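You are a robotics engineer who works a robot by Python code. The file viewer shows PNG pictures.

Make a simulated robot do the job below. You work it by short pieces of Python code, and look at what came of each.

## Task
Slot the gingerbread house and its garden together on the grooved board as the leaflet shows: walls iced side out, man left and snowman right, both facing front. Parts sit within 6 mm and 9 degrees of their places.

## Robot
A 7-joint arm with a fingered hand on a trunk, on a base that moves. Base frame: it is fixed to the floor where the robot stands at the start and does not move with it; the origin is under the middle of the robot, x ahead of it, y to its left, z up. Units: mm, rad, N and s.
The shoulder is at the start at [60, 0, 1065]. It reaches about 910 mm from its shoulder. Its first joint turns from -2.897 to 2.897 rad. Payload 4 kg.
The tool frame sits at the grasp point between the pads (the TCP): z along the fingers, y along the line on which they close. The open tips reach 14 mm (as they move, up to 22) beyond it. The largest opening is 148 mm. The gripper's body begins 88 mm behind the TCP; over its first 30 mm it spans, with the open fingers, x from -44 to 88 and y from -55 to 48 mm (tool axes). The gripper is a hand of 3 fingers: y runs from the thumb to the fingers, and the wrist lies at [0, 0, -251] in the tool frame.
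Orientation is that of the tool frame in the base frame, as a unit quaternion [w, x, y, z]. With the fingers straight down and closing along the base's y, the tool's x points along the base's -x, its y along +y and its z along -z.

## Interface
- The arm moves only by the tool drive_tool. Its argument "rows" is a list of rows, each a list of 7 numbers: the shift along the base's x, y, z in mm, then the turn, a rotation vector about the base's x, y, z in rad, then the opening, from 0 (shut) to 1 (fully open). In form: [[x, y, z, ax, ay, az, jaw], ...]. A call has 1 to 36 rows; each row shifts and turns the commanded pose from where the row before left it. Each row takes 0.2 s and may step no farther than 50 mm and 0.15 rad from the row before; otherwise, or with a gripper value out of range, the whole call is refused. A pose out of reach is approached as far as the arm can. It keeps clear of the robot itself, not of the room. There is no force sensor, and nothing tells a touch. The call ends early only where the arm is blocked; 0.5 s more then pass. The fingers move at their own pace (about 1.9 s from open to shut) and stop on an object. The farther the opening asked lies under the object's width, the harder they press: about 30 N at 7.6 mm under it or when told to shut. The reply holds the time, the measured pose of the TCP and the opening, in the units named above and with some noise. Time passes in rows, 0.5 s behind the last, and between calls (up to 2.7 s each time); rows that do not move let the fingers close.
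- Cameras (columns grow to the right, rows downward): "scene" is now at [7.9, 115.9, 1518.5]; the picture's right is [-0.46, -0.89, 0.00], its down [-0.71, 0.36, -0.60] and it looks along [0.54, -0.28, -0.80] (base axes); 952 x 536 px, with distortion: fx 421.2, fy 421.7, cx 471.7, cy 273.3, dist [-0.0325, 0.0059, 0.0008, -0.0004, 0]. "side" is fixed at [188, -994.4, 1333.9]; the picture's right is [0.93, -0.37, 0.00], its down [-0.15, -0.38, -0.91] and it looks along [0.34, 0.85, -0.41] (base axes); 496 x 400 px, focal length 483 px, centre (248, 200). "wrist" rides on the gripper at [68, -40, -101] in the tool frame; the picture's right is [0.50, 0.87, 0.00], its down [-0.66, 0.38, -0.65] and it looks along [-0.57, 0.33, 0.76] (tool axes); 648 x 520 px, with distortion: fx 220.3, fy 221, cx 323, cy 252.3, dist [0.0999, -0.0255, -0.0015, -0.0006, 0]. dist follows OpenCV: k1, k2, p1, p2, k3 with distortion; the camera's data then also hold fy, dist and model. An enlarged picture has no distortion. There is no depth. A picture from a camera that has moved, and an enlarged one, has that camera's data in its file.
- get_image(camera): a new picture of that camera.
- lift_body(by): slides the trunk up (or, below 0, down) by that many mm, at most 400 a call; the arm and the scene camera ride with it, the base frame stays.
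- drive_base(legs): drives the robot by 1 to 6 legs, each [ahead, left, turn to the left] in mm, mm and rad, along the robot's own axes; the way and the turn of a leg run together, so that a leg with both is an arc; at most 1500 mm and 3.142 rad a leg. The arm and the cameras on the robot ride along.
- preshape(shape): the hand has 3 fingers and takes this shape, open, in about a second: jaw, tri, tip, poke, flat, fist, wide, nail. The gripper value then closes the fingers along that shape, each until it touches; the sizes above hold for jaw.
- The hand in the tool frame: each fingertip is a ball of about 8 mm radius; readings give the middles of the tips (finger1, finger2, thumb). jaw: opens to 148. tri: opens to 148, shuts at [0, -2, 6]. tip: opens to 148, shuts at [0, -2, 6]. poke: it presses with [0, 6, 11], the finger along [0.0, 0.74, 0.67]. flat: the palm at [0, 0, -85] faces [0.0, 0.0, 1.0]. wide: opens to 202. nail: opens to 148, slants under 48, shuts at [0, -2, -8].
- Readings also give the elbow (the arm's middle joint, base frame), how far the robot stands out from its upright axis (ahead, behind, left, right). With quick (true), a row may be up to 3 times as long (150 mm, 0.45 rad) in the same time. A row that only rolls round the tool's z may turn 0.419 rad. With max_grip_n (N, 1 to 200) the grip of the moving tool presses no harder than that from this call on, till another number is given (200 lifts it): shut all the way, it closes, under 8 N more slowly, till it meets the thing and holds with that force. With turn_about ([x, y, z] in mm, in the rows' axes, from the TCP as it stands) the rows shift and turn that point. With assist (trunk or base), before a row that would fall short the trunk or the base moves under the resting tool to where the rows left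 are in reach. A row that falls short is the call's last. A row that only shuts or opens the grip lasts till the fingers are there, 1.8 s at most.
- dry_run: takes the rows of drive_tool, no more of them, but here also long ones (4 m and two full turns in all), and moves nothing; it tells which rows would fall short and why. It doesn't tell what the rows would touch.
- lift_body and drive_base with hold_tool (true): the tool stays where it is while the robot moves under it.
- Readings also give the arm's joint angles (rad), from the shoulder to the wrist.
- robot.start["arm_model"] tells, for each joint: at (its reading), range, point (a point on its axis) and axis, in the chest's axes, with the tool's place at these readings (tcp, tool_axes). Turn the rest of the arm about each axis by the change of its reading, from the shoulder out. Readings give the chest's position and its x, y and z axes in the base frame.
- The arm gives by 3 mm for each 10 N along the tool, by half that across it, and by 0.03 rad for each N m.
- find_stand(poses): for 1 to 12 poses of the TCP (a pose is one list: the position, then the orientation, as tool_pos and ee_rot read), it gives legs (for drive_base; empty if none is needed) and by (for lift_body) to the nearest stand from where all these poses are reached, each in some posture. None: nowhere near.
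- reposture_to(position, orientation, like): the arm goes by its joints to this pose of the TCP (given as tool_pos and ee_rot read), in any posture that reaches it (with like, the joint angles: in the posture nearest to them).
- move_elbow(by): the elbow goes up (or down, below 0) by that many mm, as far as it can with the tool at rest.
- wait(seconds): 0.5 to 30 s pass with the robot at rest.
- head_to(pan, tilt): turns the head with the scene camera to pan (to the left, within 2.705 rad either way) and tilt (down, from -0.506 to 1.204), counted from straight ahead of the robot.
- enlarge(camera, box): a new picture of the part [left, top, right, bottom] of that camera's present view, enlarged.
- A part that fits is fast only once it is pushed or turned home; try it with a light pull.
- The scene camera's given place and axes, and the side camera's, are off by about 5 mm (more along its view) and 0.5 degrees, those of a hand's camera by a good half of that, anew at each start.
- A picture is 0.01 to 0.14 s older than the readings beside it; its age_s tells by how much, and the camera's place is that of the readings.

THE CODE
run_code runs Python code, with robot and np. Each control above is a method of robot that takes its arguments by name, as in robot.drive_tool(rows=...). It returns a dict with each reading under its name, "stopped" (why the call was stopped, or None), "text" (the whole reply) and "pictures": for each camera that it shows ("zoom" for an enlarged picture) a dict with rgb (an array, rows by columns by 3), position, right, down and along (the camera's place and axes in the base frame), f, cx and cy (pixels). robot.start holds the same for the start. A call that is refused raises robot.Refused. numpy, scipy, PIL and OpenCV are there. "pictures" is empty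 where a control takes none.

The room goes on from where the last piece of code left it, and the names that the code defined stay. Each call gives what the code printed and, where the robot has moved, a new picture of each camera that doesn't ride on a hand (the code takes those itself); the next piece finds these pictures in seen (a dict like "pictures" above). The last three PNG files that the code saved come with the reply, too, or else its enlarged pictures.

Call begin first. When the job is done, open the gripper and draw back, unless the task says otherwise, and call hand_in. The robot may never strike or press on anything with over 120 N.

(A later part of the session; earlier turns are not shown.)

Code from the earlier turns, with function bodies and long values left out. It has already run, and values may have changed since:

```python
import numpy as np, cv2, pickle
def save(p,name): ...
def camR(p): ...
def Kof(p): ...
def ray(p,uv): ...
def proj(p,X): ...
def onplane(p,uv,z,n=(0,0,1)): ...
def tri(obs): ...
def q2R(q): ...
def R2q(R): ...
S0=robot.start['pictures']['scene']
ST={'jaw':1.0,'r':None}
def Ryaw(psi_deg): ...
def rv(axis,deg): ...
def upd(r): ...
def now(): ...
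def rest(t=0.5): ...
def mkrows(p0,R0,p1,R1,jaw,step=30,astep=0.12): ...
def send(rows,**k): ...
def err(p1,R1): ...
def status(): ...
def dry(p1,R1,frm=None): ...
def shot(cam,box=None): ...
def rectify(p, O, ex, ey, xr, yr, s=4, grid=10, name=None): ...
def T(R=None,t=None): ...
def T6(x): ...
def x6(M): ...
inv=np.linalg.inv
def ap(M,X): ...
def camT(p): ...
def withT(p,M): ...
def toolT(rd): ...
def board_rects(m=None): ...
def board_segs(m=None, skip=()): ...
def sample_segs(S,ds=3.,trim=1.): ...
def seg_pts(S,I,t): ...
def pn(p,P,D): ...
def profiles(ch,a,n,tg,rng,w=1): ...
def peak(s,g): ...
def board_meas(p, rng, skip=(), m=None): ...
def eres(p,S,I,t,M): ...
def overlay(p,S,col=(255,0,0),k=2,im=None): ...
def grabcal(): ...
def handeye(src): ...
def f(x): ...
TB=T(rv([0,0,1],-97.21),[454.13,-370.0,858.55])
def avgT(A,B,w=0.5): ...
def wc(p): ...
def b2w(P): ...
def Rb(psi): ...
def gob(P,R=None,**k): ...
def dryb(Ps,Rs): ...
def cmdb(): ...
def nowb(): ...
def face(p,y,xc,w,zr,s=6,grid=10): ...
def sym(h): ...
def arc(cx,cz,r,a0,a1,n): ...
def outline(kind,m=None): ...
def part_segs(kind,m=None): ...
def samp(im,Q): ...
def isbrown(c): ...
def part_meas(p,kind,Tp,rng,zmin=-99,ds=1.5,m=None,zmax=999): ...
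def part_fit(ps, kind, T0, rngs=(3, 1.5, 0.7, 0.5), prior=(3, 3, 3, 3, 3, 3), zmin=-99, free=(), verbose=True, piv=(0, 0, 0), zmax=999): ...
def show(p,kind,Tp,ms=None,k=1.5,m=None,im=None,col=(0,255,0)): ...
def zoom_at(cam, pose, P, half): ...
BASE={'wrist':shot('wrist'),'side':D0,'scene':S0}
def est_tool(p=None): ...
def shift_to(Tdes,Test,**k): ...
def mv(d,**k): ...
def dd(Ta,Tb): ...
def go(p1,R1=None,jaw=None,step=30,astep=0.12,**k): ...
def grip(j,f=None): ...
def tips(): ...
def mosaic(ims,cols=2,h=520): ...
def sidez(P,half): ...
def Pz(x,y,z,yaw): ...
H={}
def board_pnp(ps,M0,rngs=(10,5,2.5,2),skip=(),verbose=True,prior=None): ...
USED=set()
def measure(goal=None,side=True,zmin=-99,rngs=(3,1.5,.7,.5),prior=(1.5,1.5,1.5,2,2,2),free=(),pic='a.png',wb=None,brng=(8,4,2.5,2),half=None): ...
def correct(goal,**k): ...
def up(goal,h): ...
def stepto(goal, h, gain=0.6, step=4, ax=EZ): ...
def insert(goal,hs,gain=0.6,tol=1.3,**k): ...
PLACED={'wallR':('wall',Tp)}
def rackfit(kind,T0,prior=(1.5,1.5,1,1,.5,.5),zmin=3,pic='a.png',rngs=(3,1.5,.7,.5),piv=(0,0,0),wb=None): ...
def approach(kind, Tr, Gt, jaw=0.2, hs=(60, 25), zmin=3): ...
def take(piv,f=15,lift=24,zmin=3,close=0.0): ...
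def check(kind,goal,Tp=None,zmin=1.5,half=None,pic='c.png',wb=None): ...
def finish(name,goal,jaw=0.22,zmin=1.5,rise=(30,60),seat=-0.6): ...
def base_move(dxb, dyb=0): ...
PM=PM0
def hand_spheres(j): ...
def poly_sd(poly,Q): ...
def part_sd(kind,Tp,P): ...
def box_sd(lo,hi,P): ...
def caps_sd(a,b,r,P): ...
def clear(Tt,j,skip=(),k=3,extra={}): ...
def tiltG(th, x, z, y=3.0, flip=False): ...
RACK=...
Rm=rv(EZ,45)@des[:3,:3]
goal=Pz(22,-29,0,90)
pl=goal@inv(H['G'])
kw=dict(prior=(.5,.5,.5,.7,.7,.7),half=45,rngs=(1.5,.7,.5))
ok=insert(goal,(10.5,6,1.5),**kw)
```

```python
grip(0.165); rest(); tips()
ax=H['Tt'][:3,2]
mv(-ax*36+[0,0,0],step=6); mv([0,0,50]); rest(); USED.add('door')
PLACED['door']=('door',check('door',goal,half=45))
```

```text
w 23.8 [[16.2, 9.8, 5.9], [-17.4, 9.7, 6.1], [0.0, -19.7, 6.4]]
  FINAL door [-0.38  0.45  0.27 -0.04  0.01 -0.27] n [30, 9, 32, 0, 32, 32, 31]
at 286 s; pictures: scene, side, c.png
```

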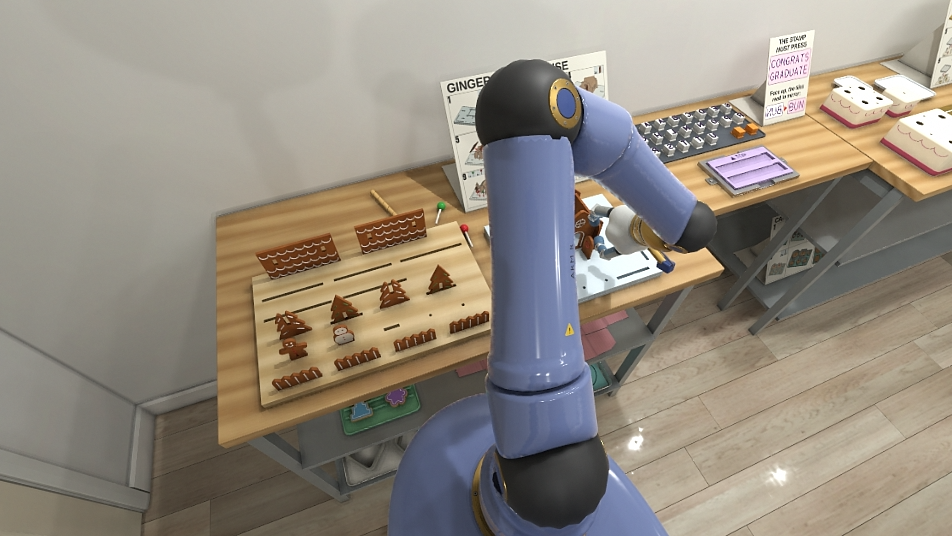

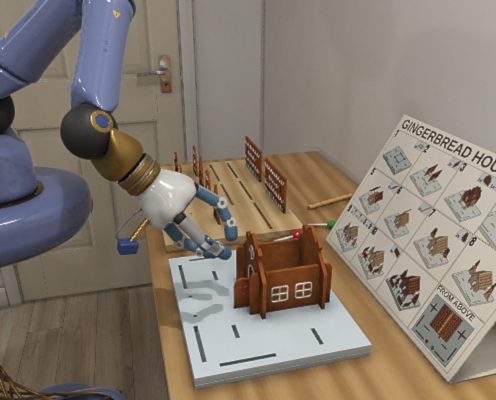

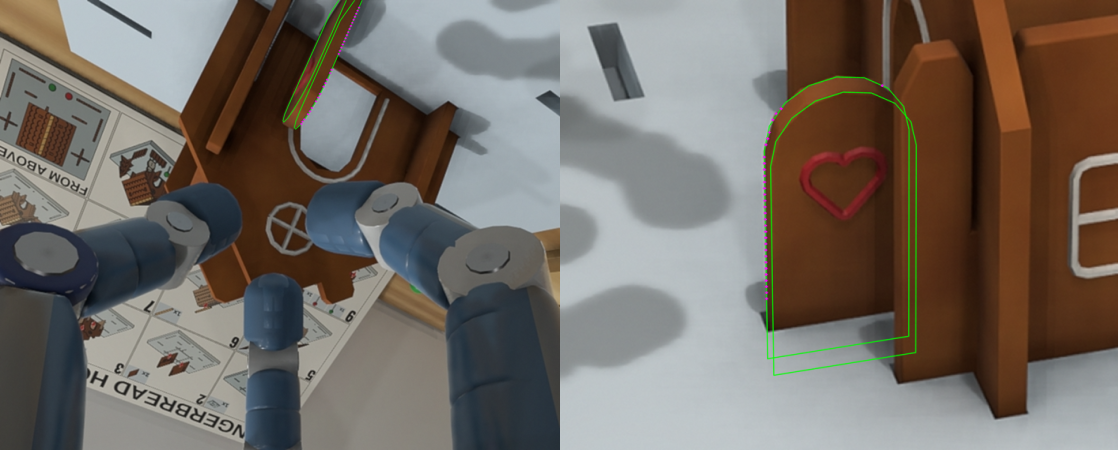

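```python
PM['roof'].update(t=5.6,w=74.85)
def roof_goal(s,sh=0.0):
    a=np.radians(42); n=np.array([s*np.sin(a),0,np.cos(a)]); zp=np.array([-s*np.cos(a),0,np.sin(a)]); yp=-n
    m=PM['roof']; O=np.array([0,45,121.85])-zp*(37.15+sh)+3.0*n-zp*(m['h0']+m['h1'])/2
    return T(np.c_[np.cross(yp,zp),yp,zp],O),n
GL,nL=roof_goal(-1); GR,nR=roof_goal(1)
print('left A')
for flip in (False,True):
    Gt=tiltG(0,0,72,flip=flip); print(flip,clear(GL@Gt,0.05),clear(GL@Gt,0.18))
print('right B')
for th in (-90,-65,-50,-40):
  for x,z in ((-64.5,40),(-64.5,50),(-64.5,60)):
    Gt=tiltG(th,x,z,flip=True); ex={'roofL':('roof',GL)}
    print(th,x,z,'pick',clear(RACK['roof1'][1]@Gt,0.18,skip=['roof1','roof2'],k=1),'place',clear(GR@Gt,0.05,k=2,extra=ex),clear(GR@Gt,0.17,k=2,extra=ex),clear(T(None,nR*20)@GR@Gt,0.05,k=1,extra=ex))
for uv in [(140,410),(135,505),(200,395),(60,495),(0,485)]: print(ap(inv(TB),onplane(S0,uv,0)))
```

```text
left A
False [(6.3, 'gF', 'f2prox'), (6.4, 'gB', 'f1prox'), (38.8, 'wallR', 'f2mid')] [(1.2, 'gF', 'f2mid'), (1.4, 'gB', 'f1mid'), (35.3, 'wallR', 'f2mid')]
True [(21.6, 'gF', 'f1tip'), (21.9, 'gB', 'f2tip'), (26.5, 'wallR', 'thprox')] [(19.2, 'gF', 'f1tip'), (19.6, 'gB', 'f2tip'), (21.5, 'wallR', 'thmid')]
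right B
-90 -64.5 40 pick [(-17.1, 'rack', 'f2prox')] place [(3.6, 'gF', 'thtip'), (7.2, 'wallR', 'thtip')] [(3.6, 'gF', 'thtip'), (7.9, 'door', 'thtip')] [(5.2, 'gF', 'thtip')]
-90 -64.5 50 pick [(-7.1, 'rack', 'f2prox')] place [(3.6, 'gF', 'thtip'), (15.7, 'wallR', 'f2tip')] [(3.5, 'gF', 'thtip'), (14.9, 'wallR', 'f2tip')] [(4.0, 'gF', 'thtip')]
-90 -64.5 60 pick [(2.9, 'rack', 'f2prox')] place [(3.5, 'gF', 'thtip'), (10.9, 'roofL', 'f1tip')] [(3.5, 'gF', 'thtip'), (11.9, 'roofL', 'f1tip')] [(4.5, 'gF', 'thtip')]
-65 -64.5 40 pick [(6.5, 'rack', 'f2prox')] place [(-0.7, 'gF', 'f1tip'), (7.2, 'wallR', 'thtip')] [(-1.5, 'gF', 'f1tip'), (8.6, 'wallR', 'thtip')] [(5.2, 'gF', 'thtip')]
-65 -64.5 50 pick [(16.5, 'rack', 'f2prox')] place [(-0.2, 'gF', 'f1tip'), (12.1, 'roofL', 'f1tip')] [(3.5, 'gF', 'f1tip'), (13.6, 'roofL', 'f1tip')] [(4.0, 'gF', 'thtip')]
-65 -64.5 60 pick [(26.5, 'rack', 'f2prox')] place [(3.5, 'gF', 'thtip'), (8.9, 'roofL', 'f1tip')] [(3.5, 'gF', 'thtip'), (11.6, 'roofL', 'f1tip')] [(4.5, 'gF', 'thtip')]
-50 -64.5 40 pick [(17.6, 'rack', 'f2tip')] place [(-2.9, 'gF', 'f1tip'), (7.2, 'wallR', 'thtip')] [(-3.1, 'gF', 'f1tip'), (8.6, 'wallR', 'thtip')] [(5.2, 'gF', 'thtip')]
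-50 -64.5 50 pick [(27.6, 'rack', 'f2tip')] place [(-2.7, 'gF', 'f1tip'), (11.6, 'roofL', 'f1tip')] [(0.6, 'gF', 'f1tip'), (13.6, 'roofL', 'f1tip')] [(4.0, 'gF', 'thtip')]
-50 -64.5 60 pick [(37.6, 'rack', 'f2tip')] place [(3.4, 'gF', 'f1tip'), (6.7, 'roofL', 'thmid')] [(3.5, 'gF', 'thtip'), (7.3, 'roofL', 'thmid')] [(4.5, 'gF', 'thtip')]
-40 -64.5 40 pick [(19.8, 'rack', 'f2tip')] place [(-4.1, 'gF', 'f1tip'), (7.2, 'wallR', 'thtip')] [(-3.1, 'gF', 'f1tip'), (8.6, 'wallR', 'thtip')] [(5.2, 'gF', 'thtip')]
-40 -64.5 50 pick [(29.8, 'rack', 'f2tip')] place [(-4.1, 'gF', 'f1tip'), (8.4, 'roofL', 'thmid')] [(-1.1, 'gF', 'f1tip'), (8.9, 'roofL', 'thmid')] [(4.0, 'gF', 'thtip')]
-40 -64.5 60 pick [(39.8, 'rack', 'f2tip')] place [(1.8, 'roofL', 'thmid'), (1.9, 'gF', 'f1tip')] [(2.3, 'roofL', 'thmid'), (3.5, 'gF', 'thtip')] [(0.7, 'roofL', 'thmid')]
[-1397.86   404.26  -858.55]
[-1382.77    67.02  -858.55]
[-1185.99   389.99  -858.55]
[-1625.26   182.43  -858.55]
[-1827.14   284.95  -858.55]
at 286 s; pictures: none, as the robot has not moved
```

```python
Gt=tiltG(0,0,72,flip=True); des=RACK['roof2'][1]@Gt
C=cmdb()
Ps=[C[:3,3]+[0,0,80],[-100,10,200],[-330,60,190]]; Rs=[C[:3,:3],Ryaw(170),Ryaw(200)]
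t=dryb(Ps,Rs); print(t)
if t.startswith('every'):
    for P,R in zip(Ps,Rs): gob(P,R,jaw=0.2)
    status(); base_move(-140)
    t=dryb([des[:3,3]+[0,0,80],des[:3,3]],[des[:3,:3]]*2); print(t)
```

```text
every row is in reach
fingertips at the last pose, as now bent (base frame): [[535.0, -46.0, 1041.0], [569.0, -38.0, 1041.0], [558.0, -71.0, 1041.0]]
pos [555.7, -50.4, 1045.0] q [0.001, -0.108, 0.994, 0.002] w 29.1 tips [[20.3, 10.8, 6.9], [-20.0, 12.3, 6.3], [-0.2, -23.2, 6.5]] 
  J [-0.677, 0.911, -1.323, 1.553, -2.243, -1.389, 0.623] elbow [296.1, 140.0, 1331.3] chest [2.5, -0.1, 1132.9] base [1.3, -2.2, 0.0] t 291.0
base [1.3, -2.2, 0.0] -> [16.4, 140.5, -0.002] tool moved [-138.87    0.58   -0.9 ] None
every row is in reach
fingertips at the last pose, as now bent (base frame): [[658.0, 158.0, 928.0], [662.0, 197.0, 928.0], [695.0, 173.0, 928.0]]
at 294 s; pictures: scene, side
```

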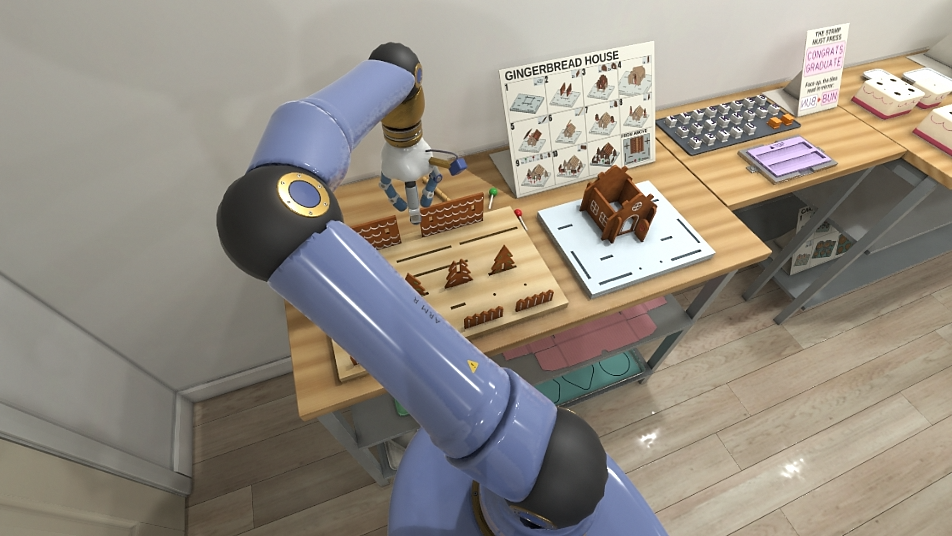

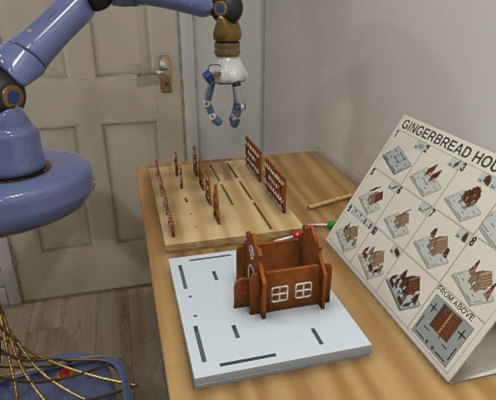

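```python
gob([-450,-40,270],Ryaw(230)); status()
P=ap(TB,[-450,-20,270]); R=TB[:3,:3]@Ryaw(250)
try:
    r=upd(robot.reposture_to(position=[float(v) for v in P],orientation=R2q(R),like=[0.1,0.3,0.0,1.5,0.0,1.3,-2.4])); ST['cmd']=(P,R); status(); print(err(P,R))
except robot.Refused as e: print('refused',e)
```

```text
pos [472.3, 78.0, 1123.1] q [0.001, -0.359, 0.933, 0.004] w 29.1 tips [[20.3, 10.8, 6.9], [-20.0, 12.3, 6.3], [-0.2, -23.2, 6.5]] 
  J [-0.977, 0.569, -1.536, 1.81, -2.552, -1.356, 0.134] elbow [214.9, 268.2, 1416.5] chest [21.0, 138.0, 1133.7] base [16.4, 140.5, -0.002] t 295.1
pos [491.5, 78.9, 1128.7] q [0.0, -0.522, 0.853, -0.001] w 29.2 tips [[20.3, 10.8, 6.9], [-20.0, 12.3, 6.3], [-0.2, -23.2, 6.5]] 
  J [0.173, 0.187, 0.04, 1.735, -0.01, 1.22, -2.803] elbow [179.0, 122.7, 1457.8] chest [20.7, 138.0, 1133.4] base [16.4, 140.5, -0.002] t 299.7
(array([-0.73,  0.05, -0.15]), array([ 0.1 ,  0.06, -0.14]))
at 300 s; pictures: scene, side
```

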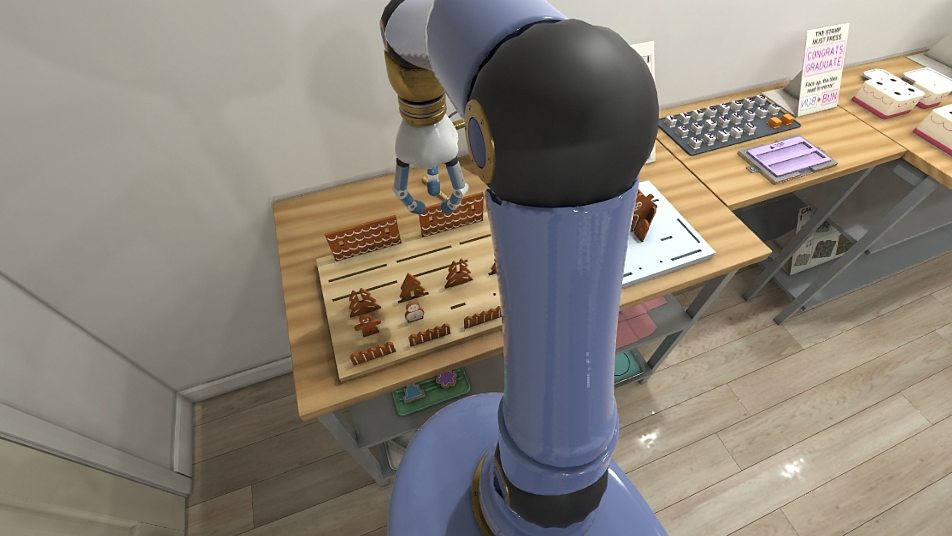

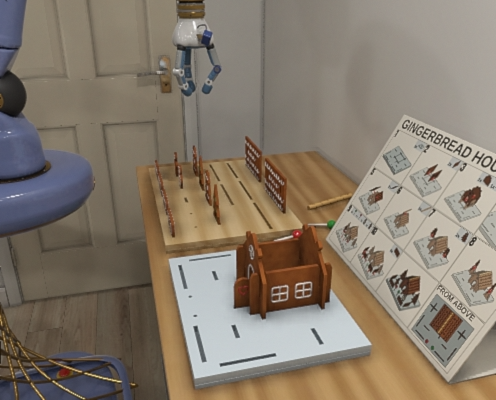

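```python
t=dryb([des[:3,3]+[0,0,80],des[:3,3]],[des[:3,:3]]*2); print(t)
if t.startswith('every'):
    gob(des[:3,3]+[0,0,80],des[:3,:3]); status()
    RB=([180,0,470,240],[250,40,450,220],[230,170,400,340])
    approach('roof',RACK['roof2'][1],Gt,hs=(60,28)); status()
```

```text
every row is in reach
fingertips at the last pose, as now bent (base frame): [[658.0, 158.0, 931.0], [662.0, 197.0, 931.0], [694.0, 174.0, 931.0]]
pos [671.6, 174.3, 1017.9] q [-0.002, -0.659, 0.752, -0.001] w 29.2 tips [[20.3, 10.8, 6.9], [-20.0, 12.3, 6.3], [-0.2, -23.2, 6.5]] 
  J [0.005, 0.838, 0.147, 1.044, -0.119, 1.267, -2.887] elbow [352.1, 138.5, 1333.9] chest [21.0, 138.1, 1133.4] base [16.4, 140.5, -0.002] t 301.8
  rackfit n [110, 95, 109] part [-0.76  0.31 -0.25 -0.04 -0.12  0.02]
  above [-1.87 -3.69 27.47 -0.28  0.39  0.22]
  rackfit n [75, 67, 113] part [-0.2   0.75 -0.51  0.07 -0.13 -0.  ]
  at [ 1.37  2.05 -0.27  0.05 -0.29  0.22]
  rackfit n [79, 71, 116] part [ 0.23  1.68 -1.1  -0.02 -0.17 -0.06]
  at [-0.64  0.28 -0.16  0.15  0.14 -0.34]
pos [673.1, 177.4, 935.6] q [0.002, -0.659, 0.752, -0.001] w 29.2 tips [[20.3, 10.8, 6.9], [-20.0, 12.3, 6.3], [-0.2, -23.2, 6.5]] 
  J [0.01, 0.929, 0.154, 1.136, -0.134, 1.082, -2.871] elbow [372.7, 138.1, 1303.8] chest [20.8, 138.0, 1133.4] base [16.4, 140.5, -0.002] t 307.3
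at 307 s; pictures: scene, side, a.png
```

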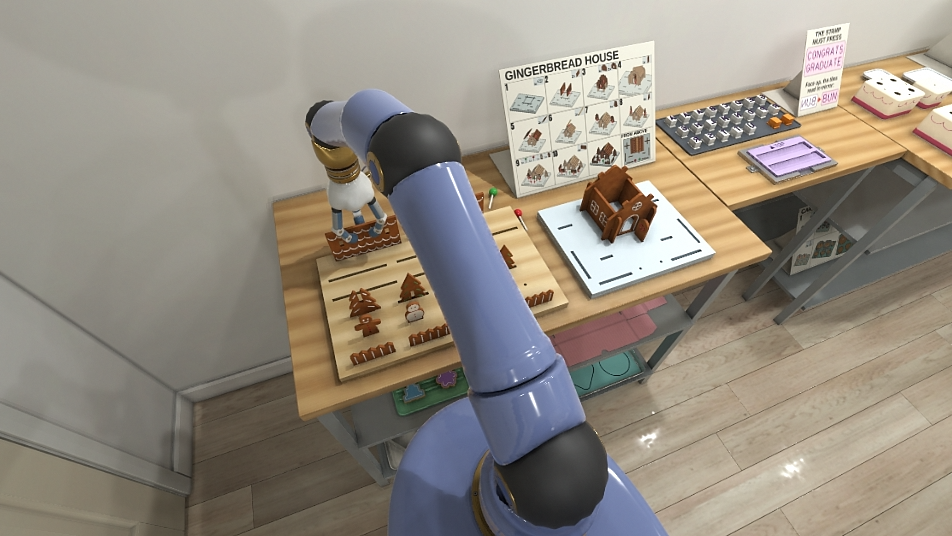

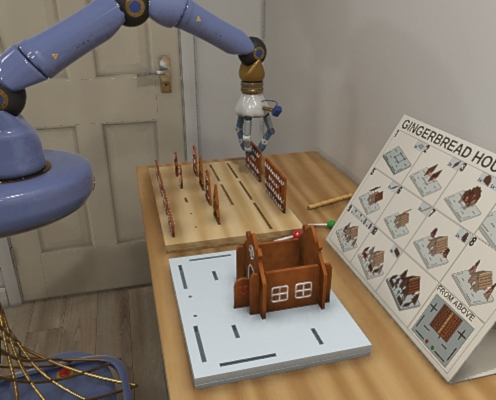

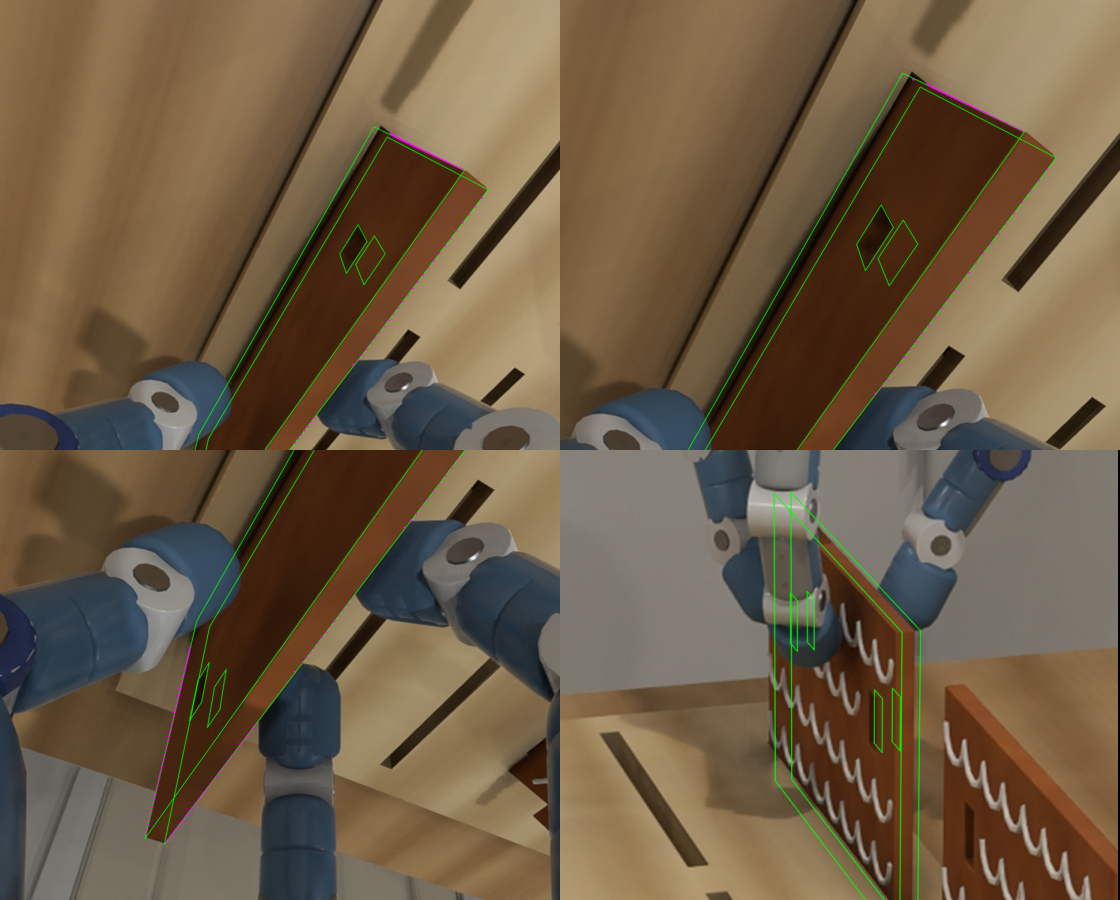

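```python
take((0,0,72),f=25); print('G vs plan',x6(H['G']@Gt)); del RACK['roof2']
gob([-565,110,200],Ryaw(260),step=20); gob([-500,60,215],Ryaw(215),step=20)
base_move(360); status()
pl=GL@inv(H['G']); print(pl[:3,3])
Ps=[[-110,45,225],pl[:3,3]+nL*60,pl[:3,3]]; Rs=[Ryaw(180),pl[:3,:3],pl[:3,:3]]
print(dryb(Ps,Rs))
```

```text
w 7.7 [[6.7, 3.3, 3.0], [-4.0, 4.3, 5.3], [0.1, -12.4, 5.2]]
  rackfit n [87, 85, 99] part [ 0.41 -0.06  1.13 -1.39  0.28 -0.03]
w 7.7 [[6.7, 3.3, 3.0], [-4.0, 4.3, 5.3], [0.1, -12.4, 5.2]]
  rackfit n [141, 132, 108] part [ 0.15  0.27  0.49  0.51 -0.09  0.68]
G vs plan [ 1.21 -1.16 -1.82 -1.04  0.14 -0.92]
base [16.4, 140.5, -0.002] -> [-24.3, -213.8, -0.002] tool moved [349.66  -3.95  -0.2 ] None
pos [528.2, -228.3, 1071.3] q [-0.001, -0.244, 0.97, 0.001] w 7.7 tips [[6.7, 3.3, 3.0], [-4.0, 4.3, 5.3], [0.1, -12.4, 5.2]] 
  J [0.002, 0.471, -0.045, 1.506, 0.023, 1.164, -2.115] elbow [216.1, -211.5, 1420.0] chest [-28.9, -210.3, 1133.0] base [-24.3, -213.8, -0.002] t 319.2
[-13.52  46.24 119.24]
every row is in reach
fingertips at the last pose, as now bent (base frame): [[497.0, -357.0, 977.0], [507.0, -357.0, 976.0], [501.0, -368.0, 964.0]]
at 319 s; pictures: scene, side, a.png
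```

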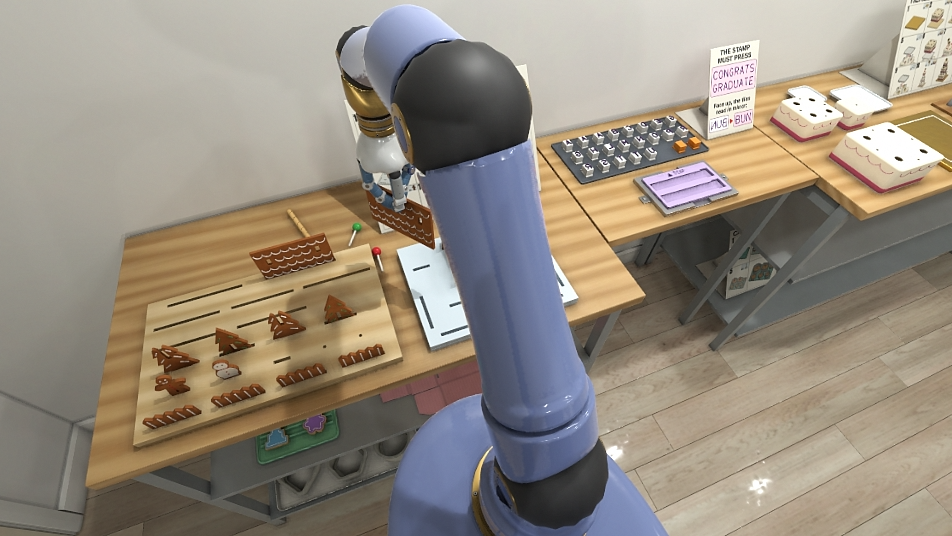

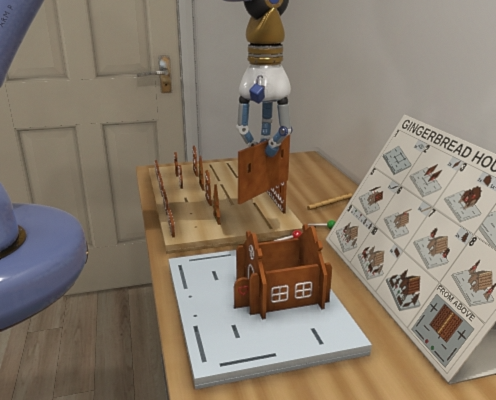

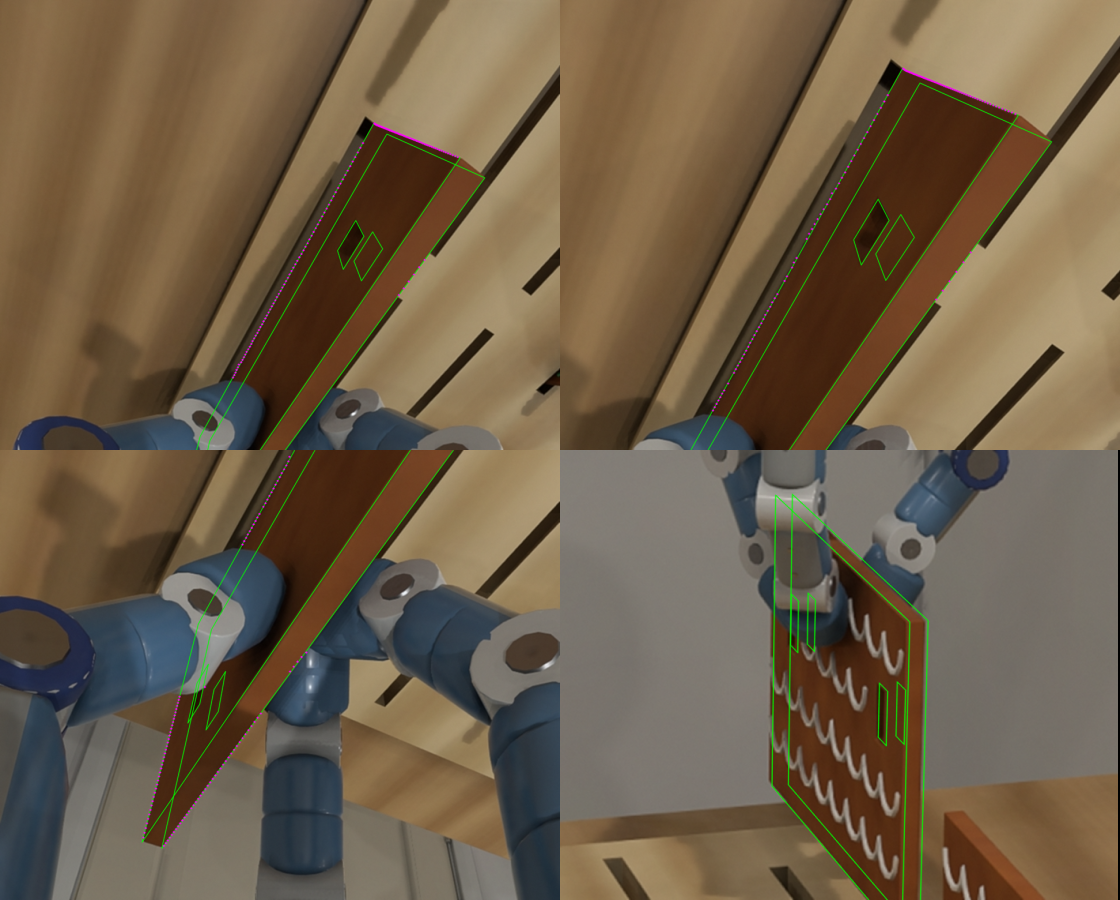

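```python
WB=([180,0,470,240],[250,40,450,220],[230,170,400,340],[20,0,330,250],[320,0,630,250],[100,150,450,420])
gob([-110,45,225],Ryaw(180),step=15,astep=0.08); rest()
measure(None,brng=(12,6,3,2),free=('w','h','d','hx','h0','h1'),rngs=(4,2,1,.5),pic='b.png')
PM['roof'].update({k:H['m'][k] for k in('w','h','d','hx','h0','h1')}); GL,nL=roof_goal(-1); GR,nR=roof_goal(1)
pl=GL@inv(H['G'])
gob(pl[:3,3]+nL*70,pl[:3,:3],step=10,astep=0.05); rest(1); tips()
measure(T(None,nL*70)@GL,rngs=(6,3,1.5,.7,.5),prior=(2,2,2,4,3,3)); status()
```

```text
board n 420 vs arm [-0.18  0.09  0.72]roof n [155, 156, 111, 35, 127, 123, 337] med 0.03 pose [-106.11   44.99  147.57   -0.37    0.52  -88.66] d [ 0.2  -0.05 -0.06  0.13 -0.07  0.22] sd [0.03 0.02 0.83 0.02 0.02 0.02] {'w': 74.71, 'h': 86.44, 'd': 10.97, 'hx': 4.42, 'h0': 41.42, 'h1': 59.1}
  n [155, 156, 111, 35, 127, 123, 337] in-hand change [ 0.29  0.12 -0.06  0.13 -0.07  0.22]
w 7.7 [[6.7, 3.3, 3.0], [-4.2, 3.1, 3.8], [0.1, -12.4, 5.2]]
  board n 371 vs arm [ 0.08 -0.6   0.74]  n [163, 161, 117, 39, 138, 141, 224] in-hand change [-0.05  0.81  0.38  0.46  0.04  0.5 ]
  part-goal [ 0.89  0.79 -1.28  0.71 -0.71 -0.13]
pos [509.0, -315.8, 1029.9] q [0.027, 0.069, 0.915, 0.397] w 7.7 tips [[6.7, 3.3, 3.0], [-4.2, 3.1, 3.8], [0.1, -12.4, 5.2]] 
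  J [0.585, 0.723, 0.031, 1.475, 0.723, 1.403, -2.278] elbow [241.0, -348.2, 1361.0] chest [-28.9, -210.4, 1133.0] base [-24.3, -213.8, -0.002] t 326.5
at 326 s; pictures: scene, side, b.png, a.png
```

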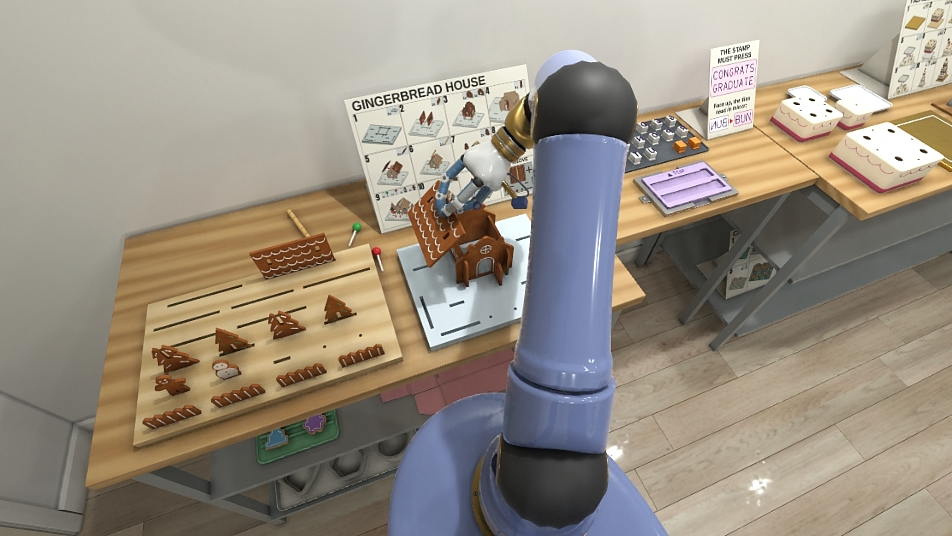

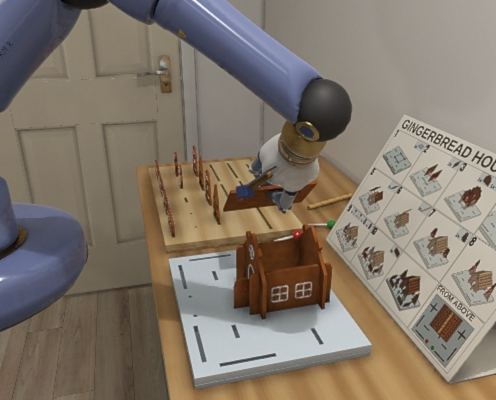

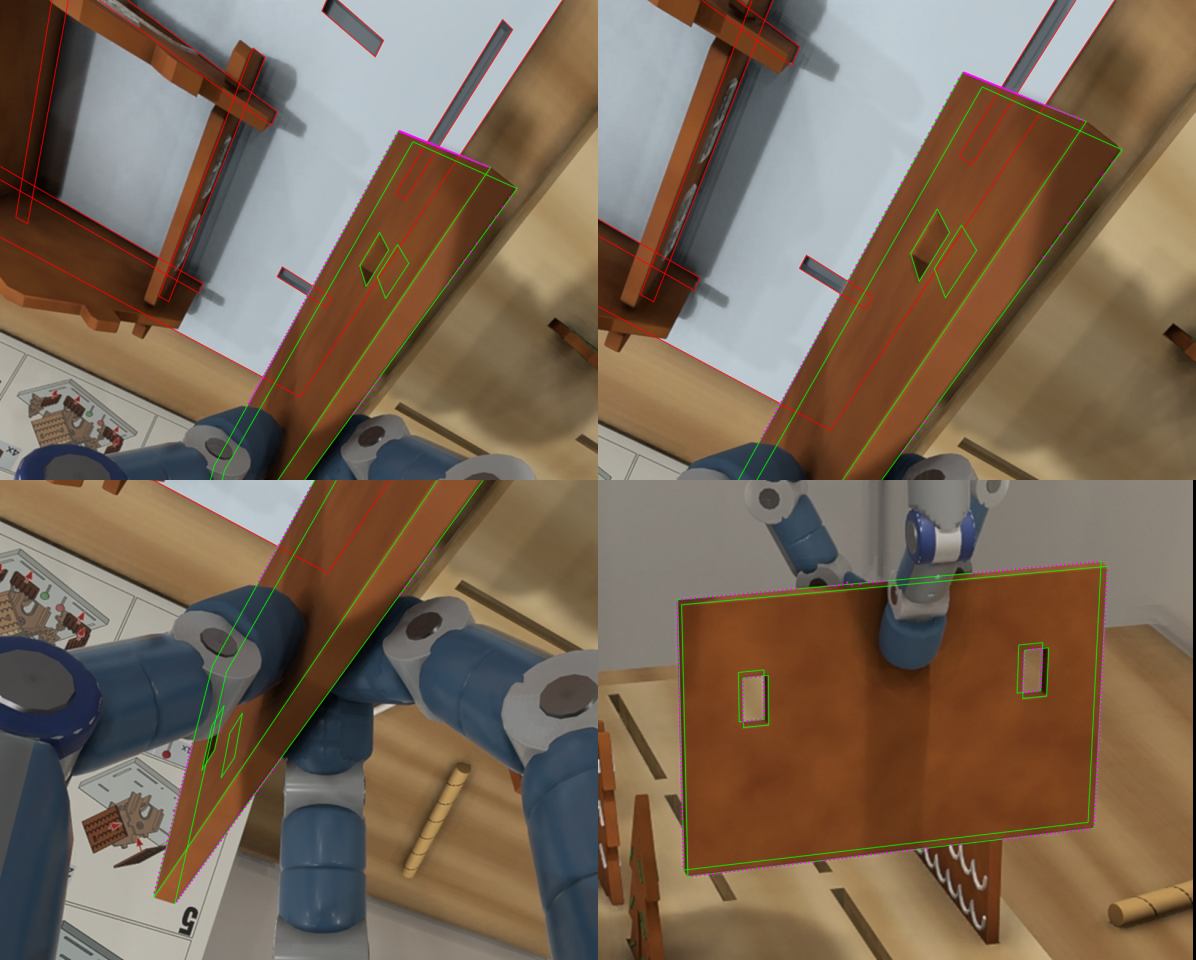

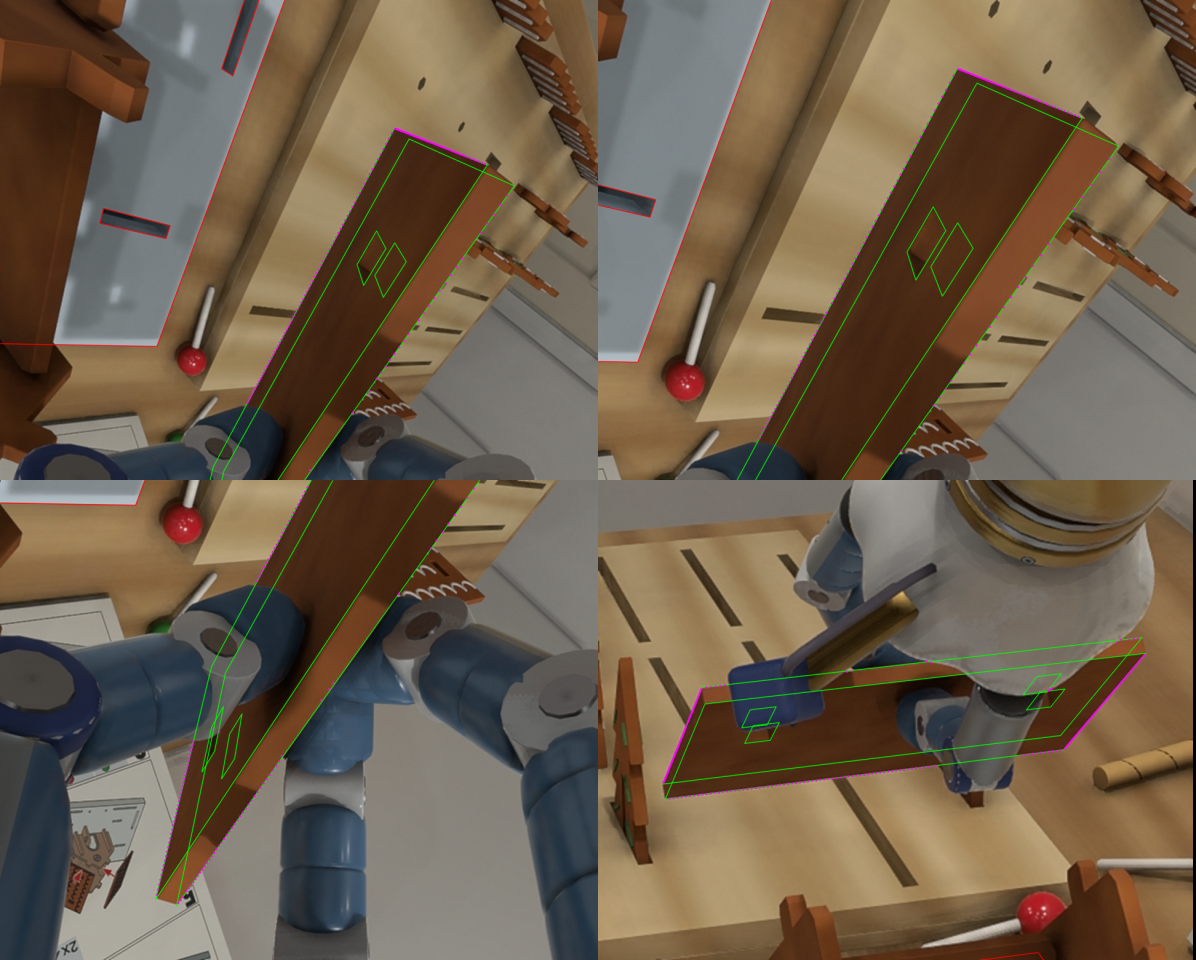

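```python
lib15=r'''
def scene_pose():
    p=shot('scene'); BASE['scene']=p; M0=inv(TB)@camT(p)@ST.get('XS',np.eye(4))
    ps=[zoom_at('scene',M0,P,h) for P,h in(([0,0,0],170),([-90,-60,0],90),([90,-60,0],90),([-110,60,0],80))]
    M,ms=board_pnp(ps,M0,rngs=(20,10,5,2.5,2) if 'XS' not in ST else (8,4,2.5,2),skip=USED,verbose=False,prior=(8,8,8,1,1,1))
    ST['XS']=inv(inv(TB)@camT(p))@M; print('  scene n',sum(len(a[0]) for a in ms),x6(ST['XS'])); return M
def scenez(P,half,M=None):
    M=scene_pose() if M is None else M
    return withT(zoom_at('scene',M,P,half),M)
def holeerr(Tp,goal):
    return np.array([ap(inv(goal)@Tp,[x,0,50.3])-[x,0,50.3] for x in(-50,50)]).round(2).tolist()
def roofstep(goal,n,h,gain=0.7,**k):
    stepto(goal,h,gain,ax=n,step=4); Tp=measure(None,**k); print('   h',h,'holes (along ridge, -height, upslope)',holeerr(Tp,goal),'rot',x6(inv(goal)@Tp)[3:]); return Tp
'''
open('lib15.py','w').write(lib15); exec(lib15)
for h,g in ((40,1),(24,1),(16,0.8),(13.5,0.6)): Tp=roofstep(GL,nL,h,g)
sc=scenez([-30,45,90],85); im=show(sc,'roof',Tp,k=1.5,im=overlay(sc,board_segs(),k=1.5))
for g in('gF','gB'): im=show(sc,'gable',PLACED[g][1],k=1.5,im=im,col=(0,200,255))
save(im,'b.png')
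```

```text
board n 418 vs arm [ 0.01 -0.1  -0.11]  n [162, 161, 113, 39, 136, 141, 203] in-hand change [-0.02  0.01 -0.12  0.04  0.03  0.01]
   h 40 holes (along ridge, -height, upslope) [[0.12, -38.59, -0.56], [0.12, -38.97, -0.31]] rot [ 0.42 -0.14 -0.22]
  board n 360 vs arm [ 0.42 -0.37  0.8 ]  n [152, 152, 106, 32, 136, 128, 192] in-hand change [-0.02  0.08  0.25 -0.01 -0.    0.02]
   h 24 holes (along ridge, -height, upslope) [[0.34, -24.03, 0.3], [0.34, -24.14, 0.38]] rot [ 0.   -0.04 -0.06]
  board n 320 vs arm [ 0.35 -0.04 -0.47]  n [145, 144, 99, 26, 129, 114, 164] in-hand change [-0.02  0.04  0.26 -0.03 -0.01  0.04]
   h 16 holes (along ridge, -height, upslope) [[0.65, -16.2, -0.29], [0.65, -16.27, -0.37]] rot [-0.08  0.04 -0.04]
  board n 304 vs arm [ 0.32 -0.24  0.31]  n [141, 139, 100, 32, 124, 128, 151] in-hand change [-0.01 -0.02  0.05 -0.02  0.01  0.02]
   h 13.5 holes (along ridge, -height, upslope) [[-0.3, -13.06, 0.92], [-0.3, -13.11, 0.82]] rot [-0.09  0.06 -0.03]
  scene n 964 [ 3.2   0.81  2.   -0.27 -0.14  0.38]
at 333 s; pictures: scene, side, a.png, b.png
```

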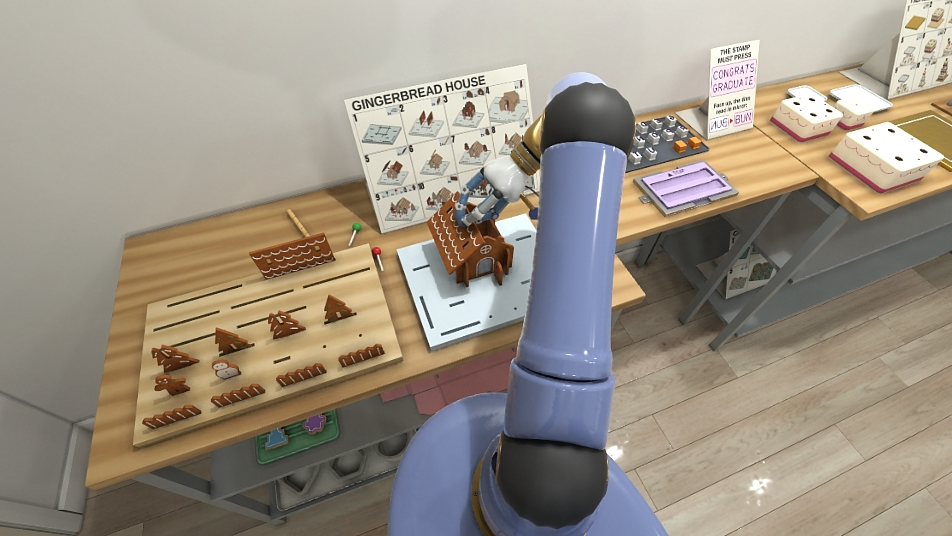

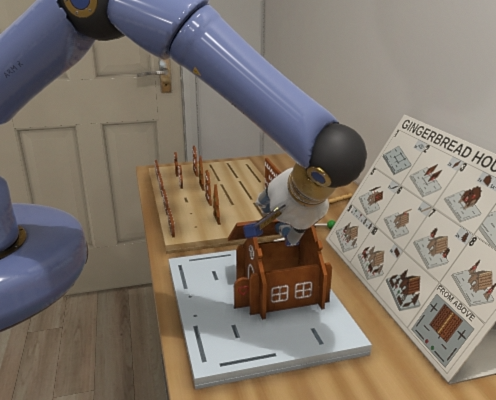

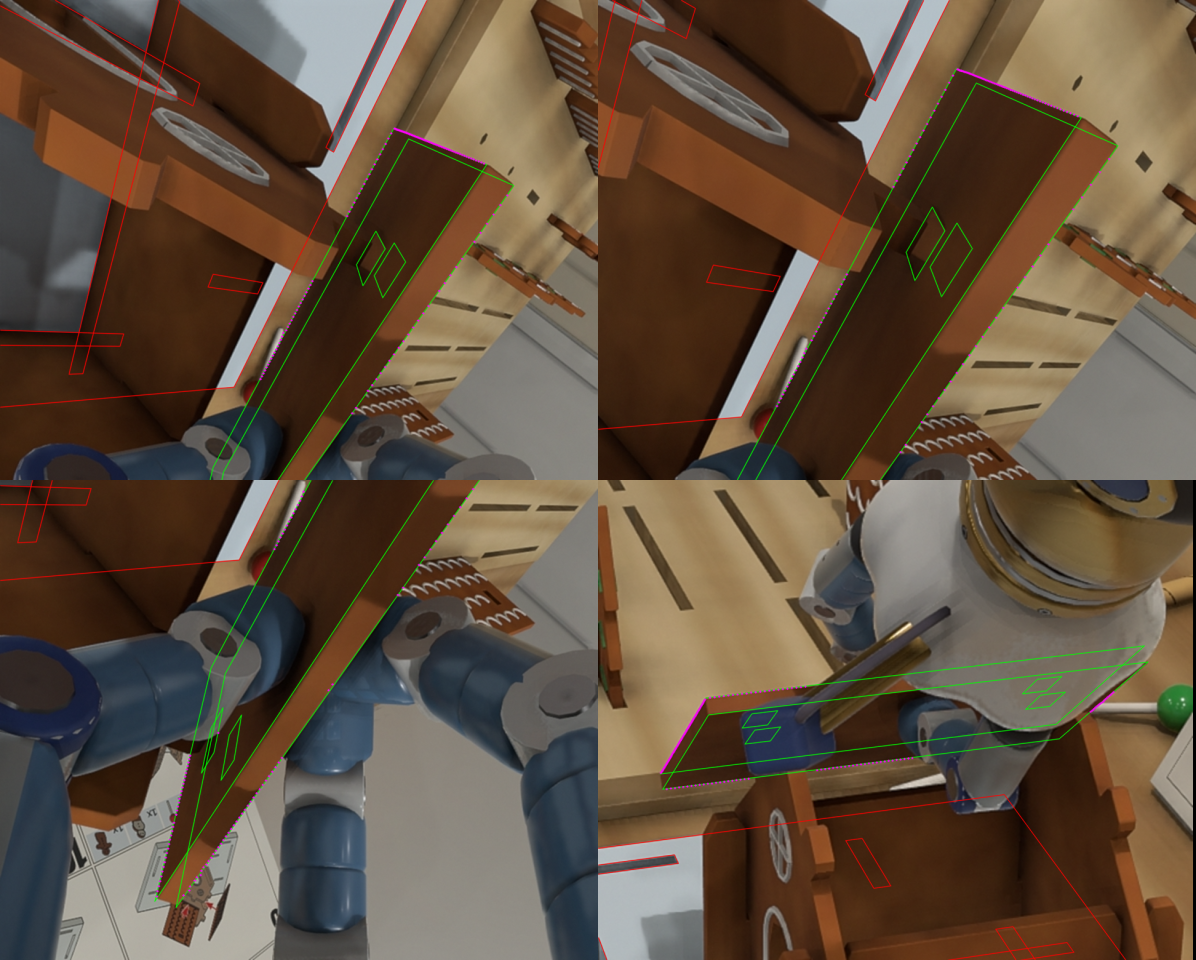

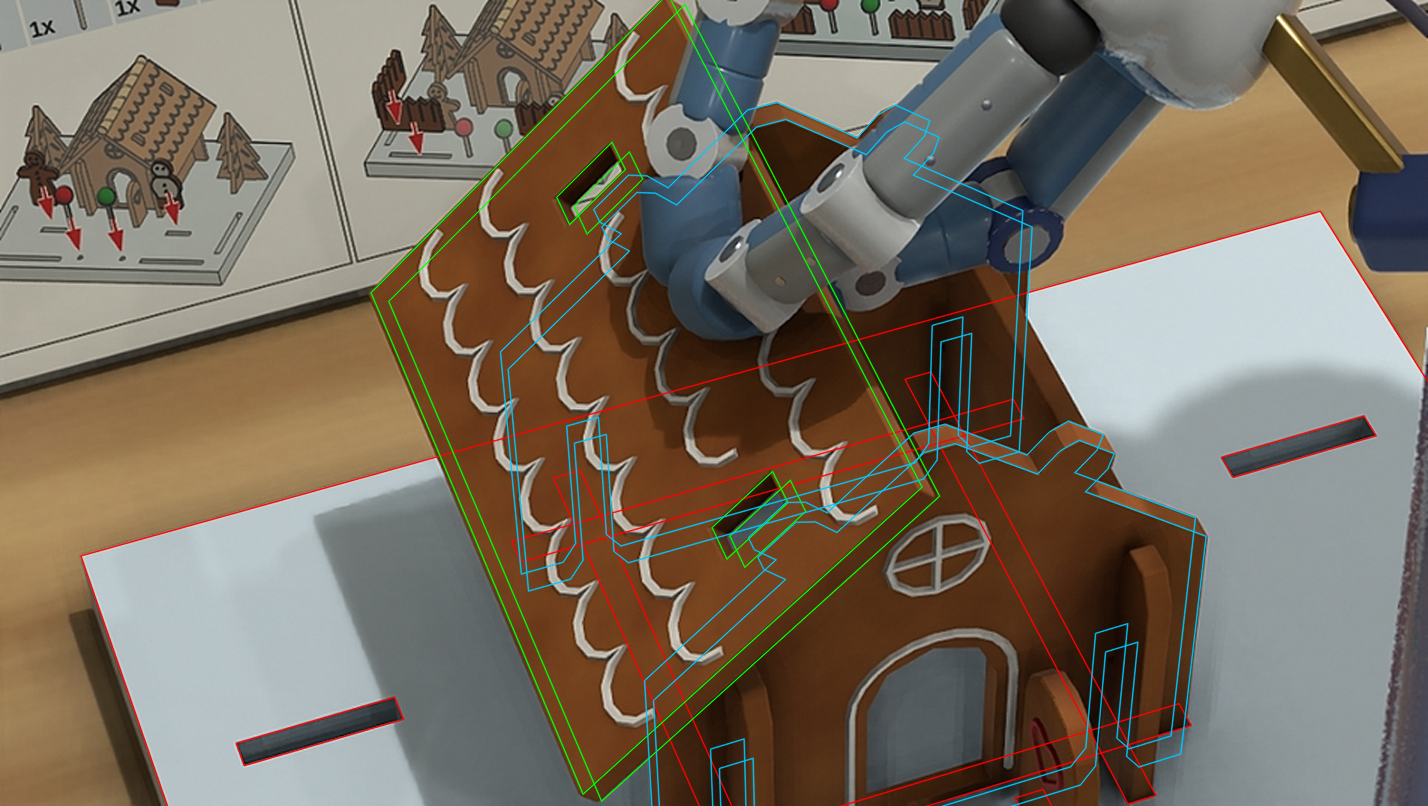

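```python
for h in (9.5,5.5,2):
    Tp=roofstep(GL,nL,h,0.6,pic=None)
    he=np.array(holeerr(Tp,GL))
    if (-he[:,1]-h).max()>1.4: print('lag'); break
sc=scenez([-30,45,90],75); save(sc,'b.png')
```

```text
board n 301 vs arm [-0.76 -0.44 -0.07]  n [141, 141, 103, 32, 122, 126, 130] in-hand change [ 0.01 -0.03 -0.17  0.02  0.   -0.01]
   h 9.5 holes (along ridge, -height, upslope) [[-0.99, -10.11, 0.07], [-0.99, -10.17, -0.02]] rot [-0.07  0.05 -0.04]
  board n 293 vs arm [-0.44 -0.15  0.6 ]  n [144, 143, 78, 39, 119, 104, 115] in-hand change [-0.06  0.32  1.65 -0.24 -0.04 -0.03]
   h 5.5 holes (along ridge, -height, upslope) [[0.53, -3.67, 1.42], [0.53, -3.21, 2.15]] rot [-0.28 -0.42  0.26]
  board n 244 vs arm [0.03 0.12 0.56]  n [140, 142, 80, 35, 119, 92, 98] in-hand change [-0.18  0.09  0.    0.08  0.15  0.06]
   h 2 holes (along ridge, -height, upslope) [[0.21, -2.28, 1.2], [0.2, -2.35, 0.98]] rot [-0.14  0.12 -0.04]
  scene n 965 [ 3.17  1.08  1.71 -0.26 -0.14  0.37]
at 336 s; pictures: scene, side, b.png
```

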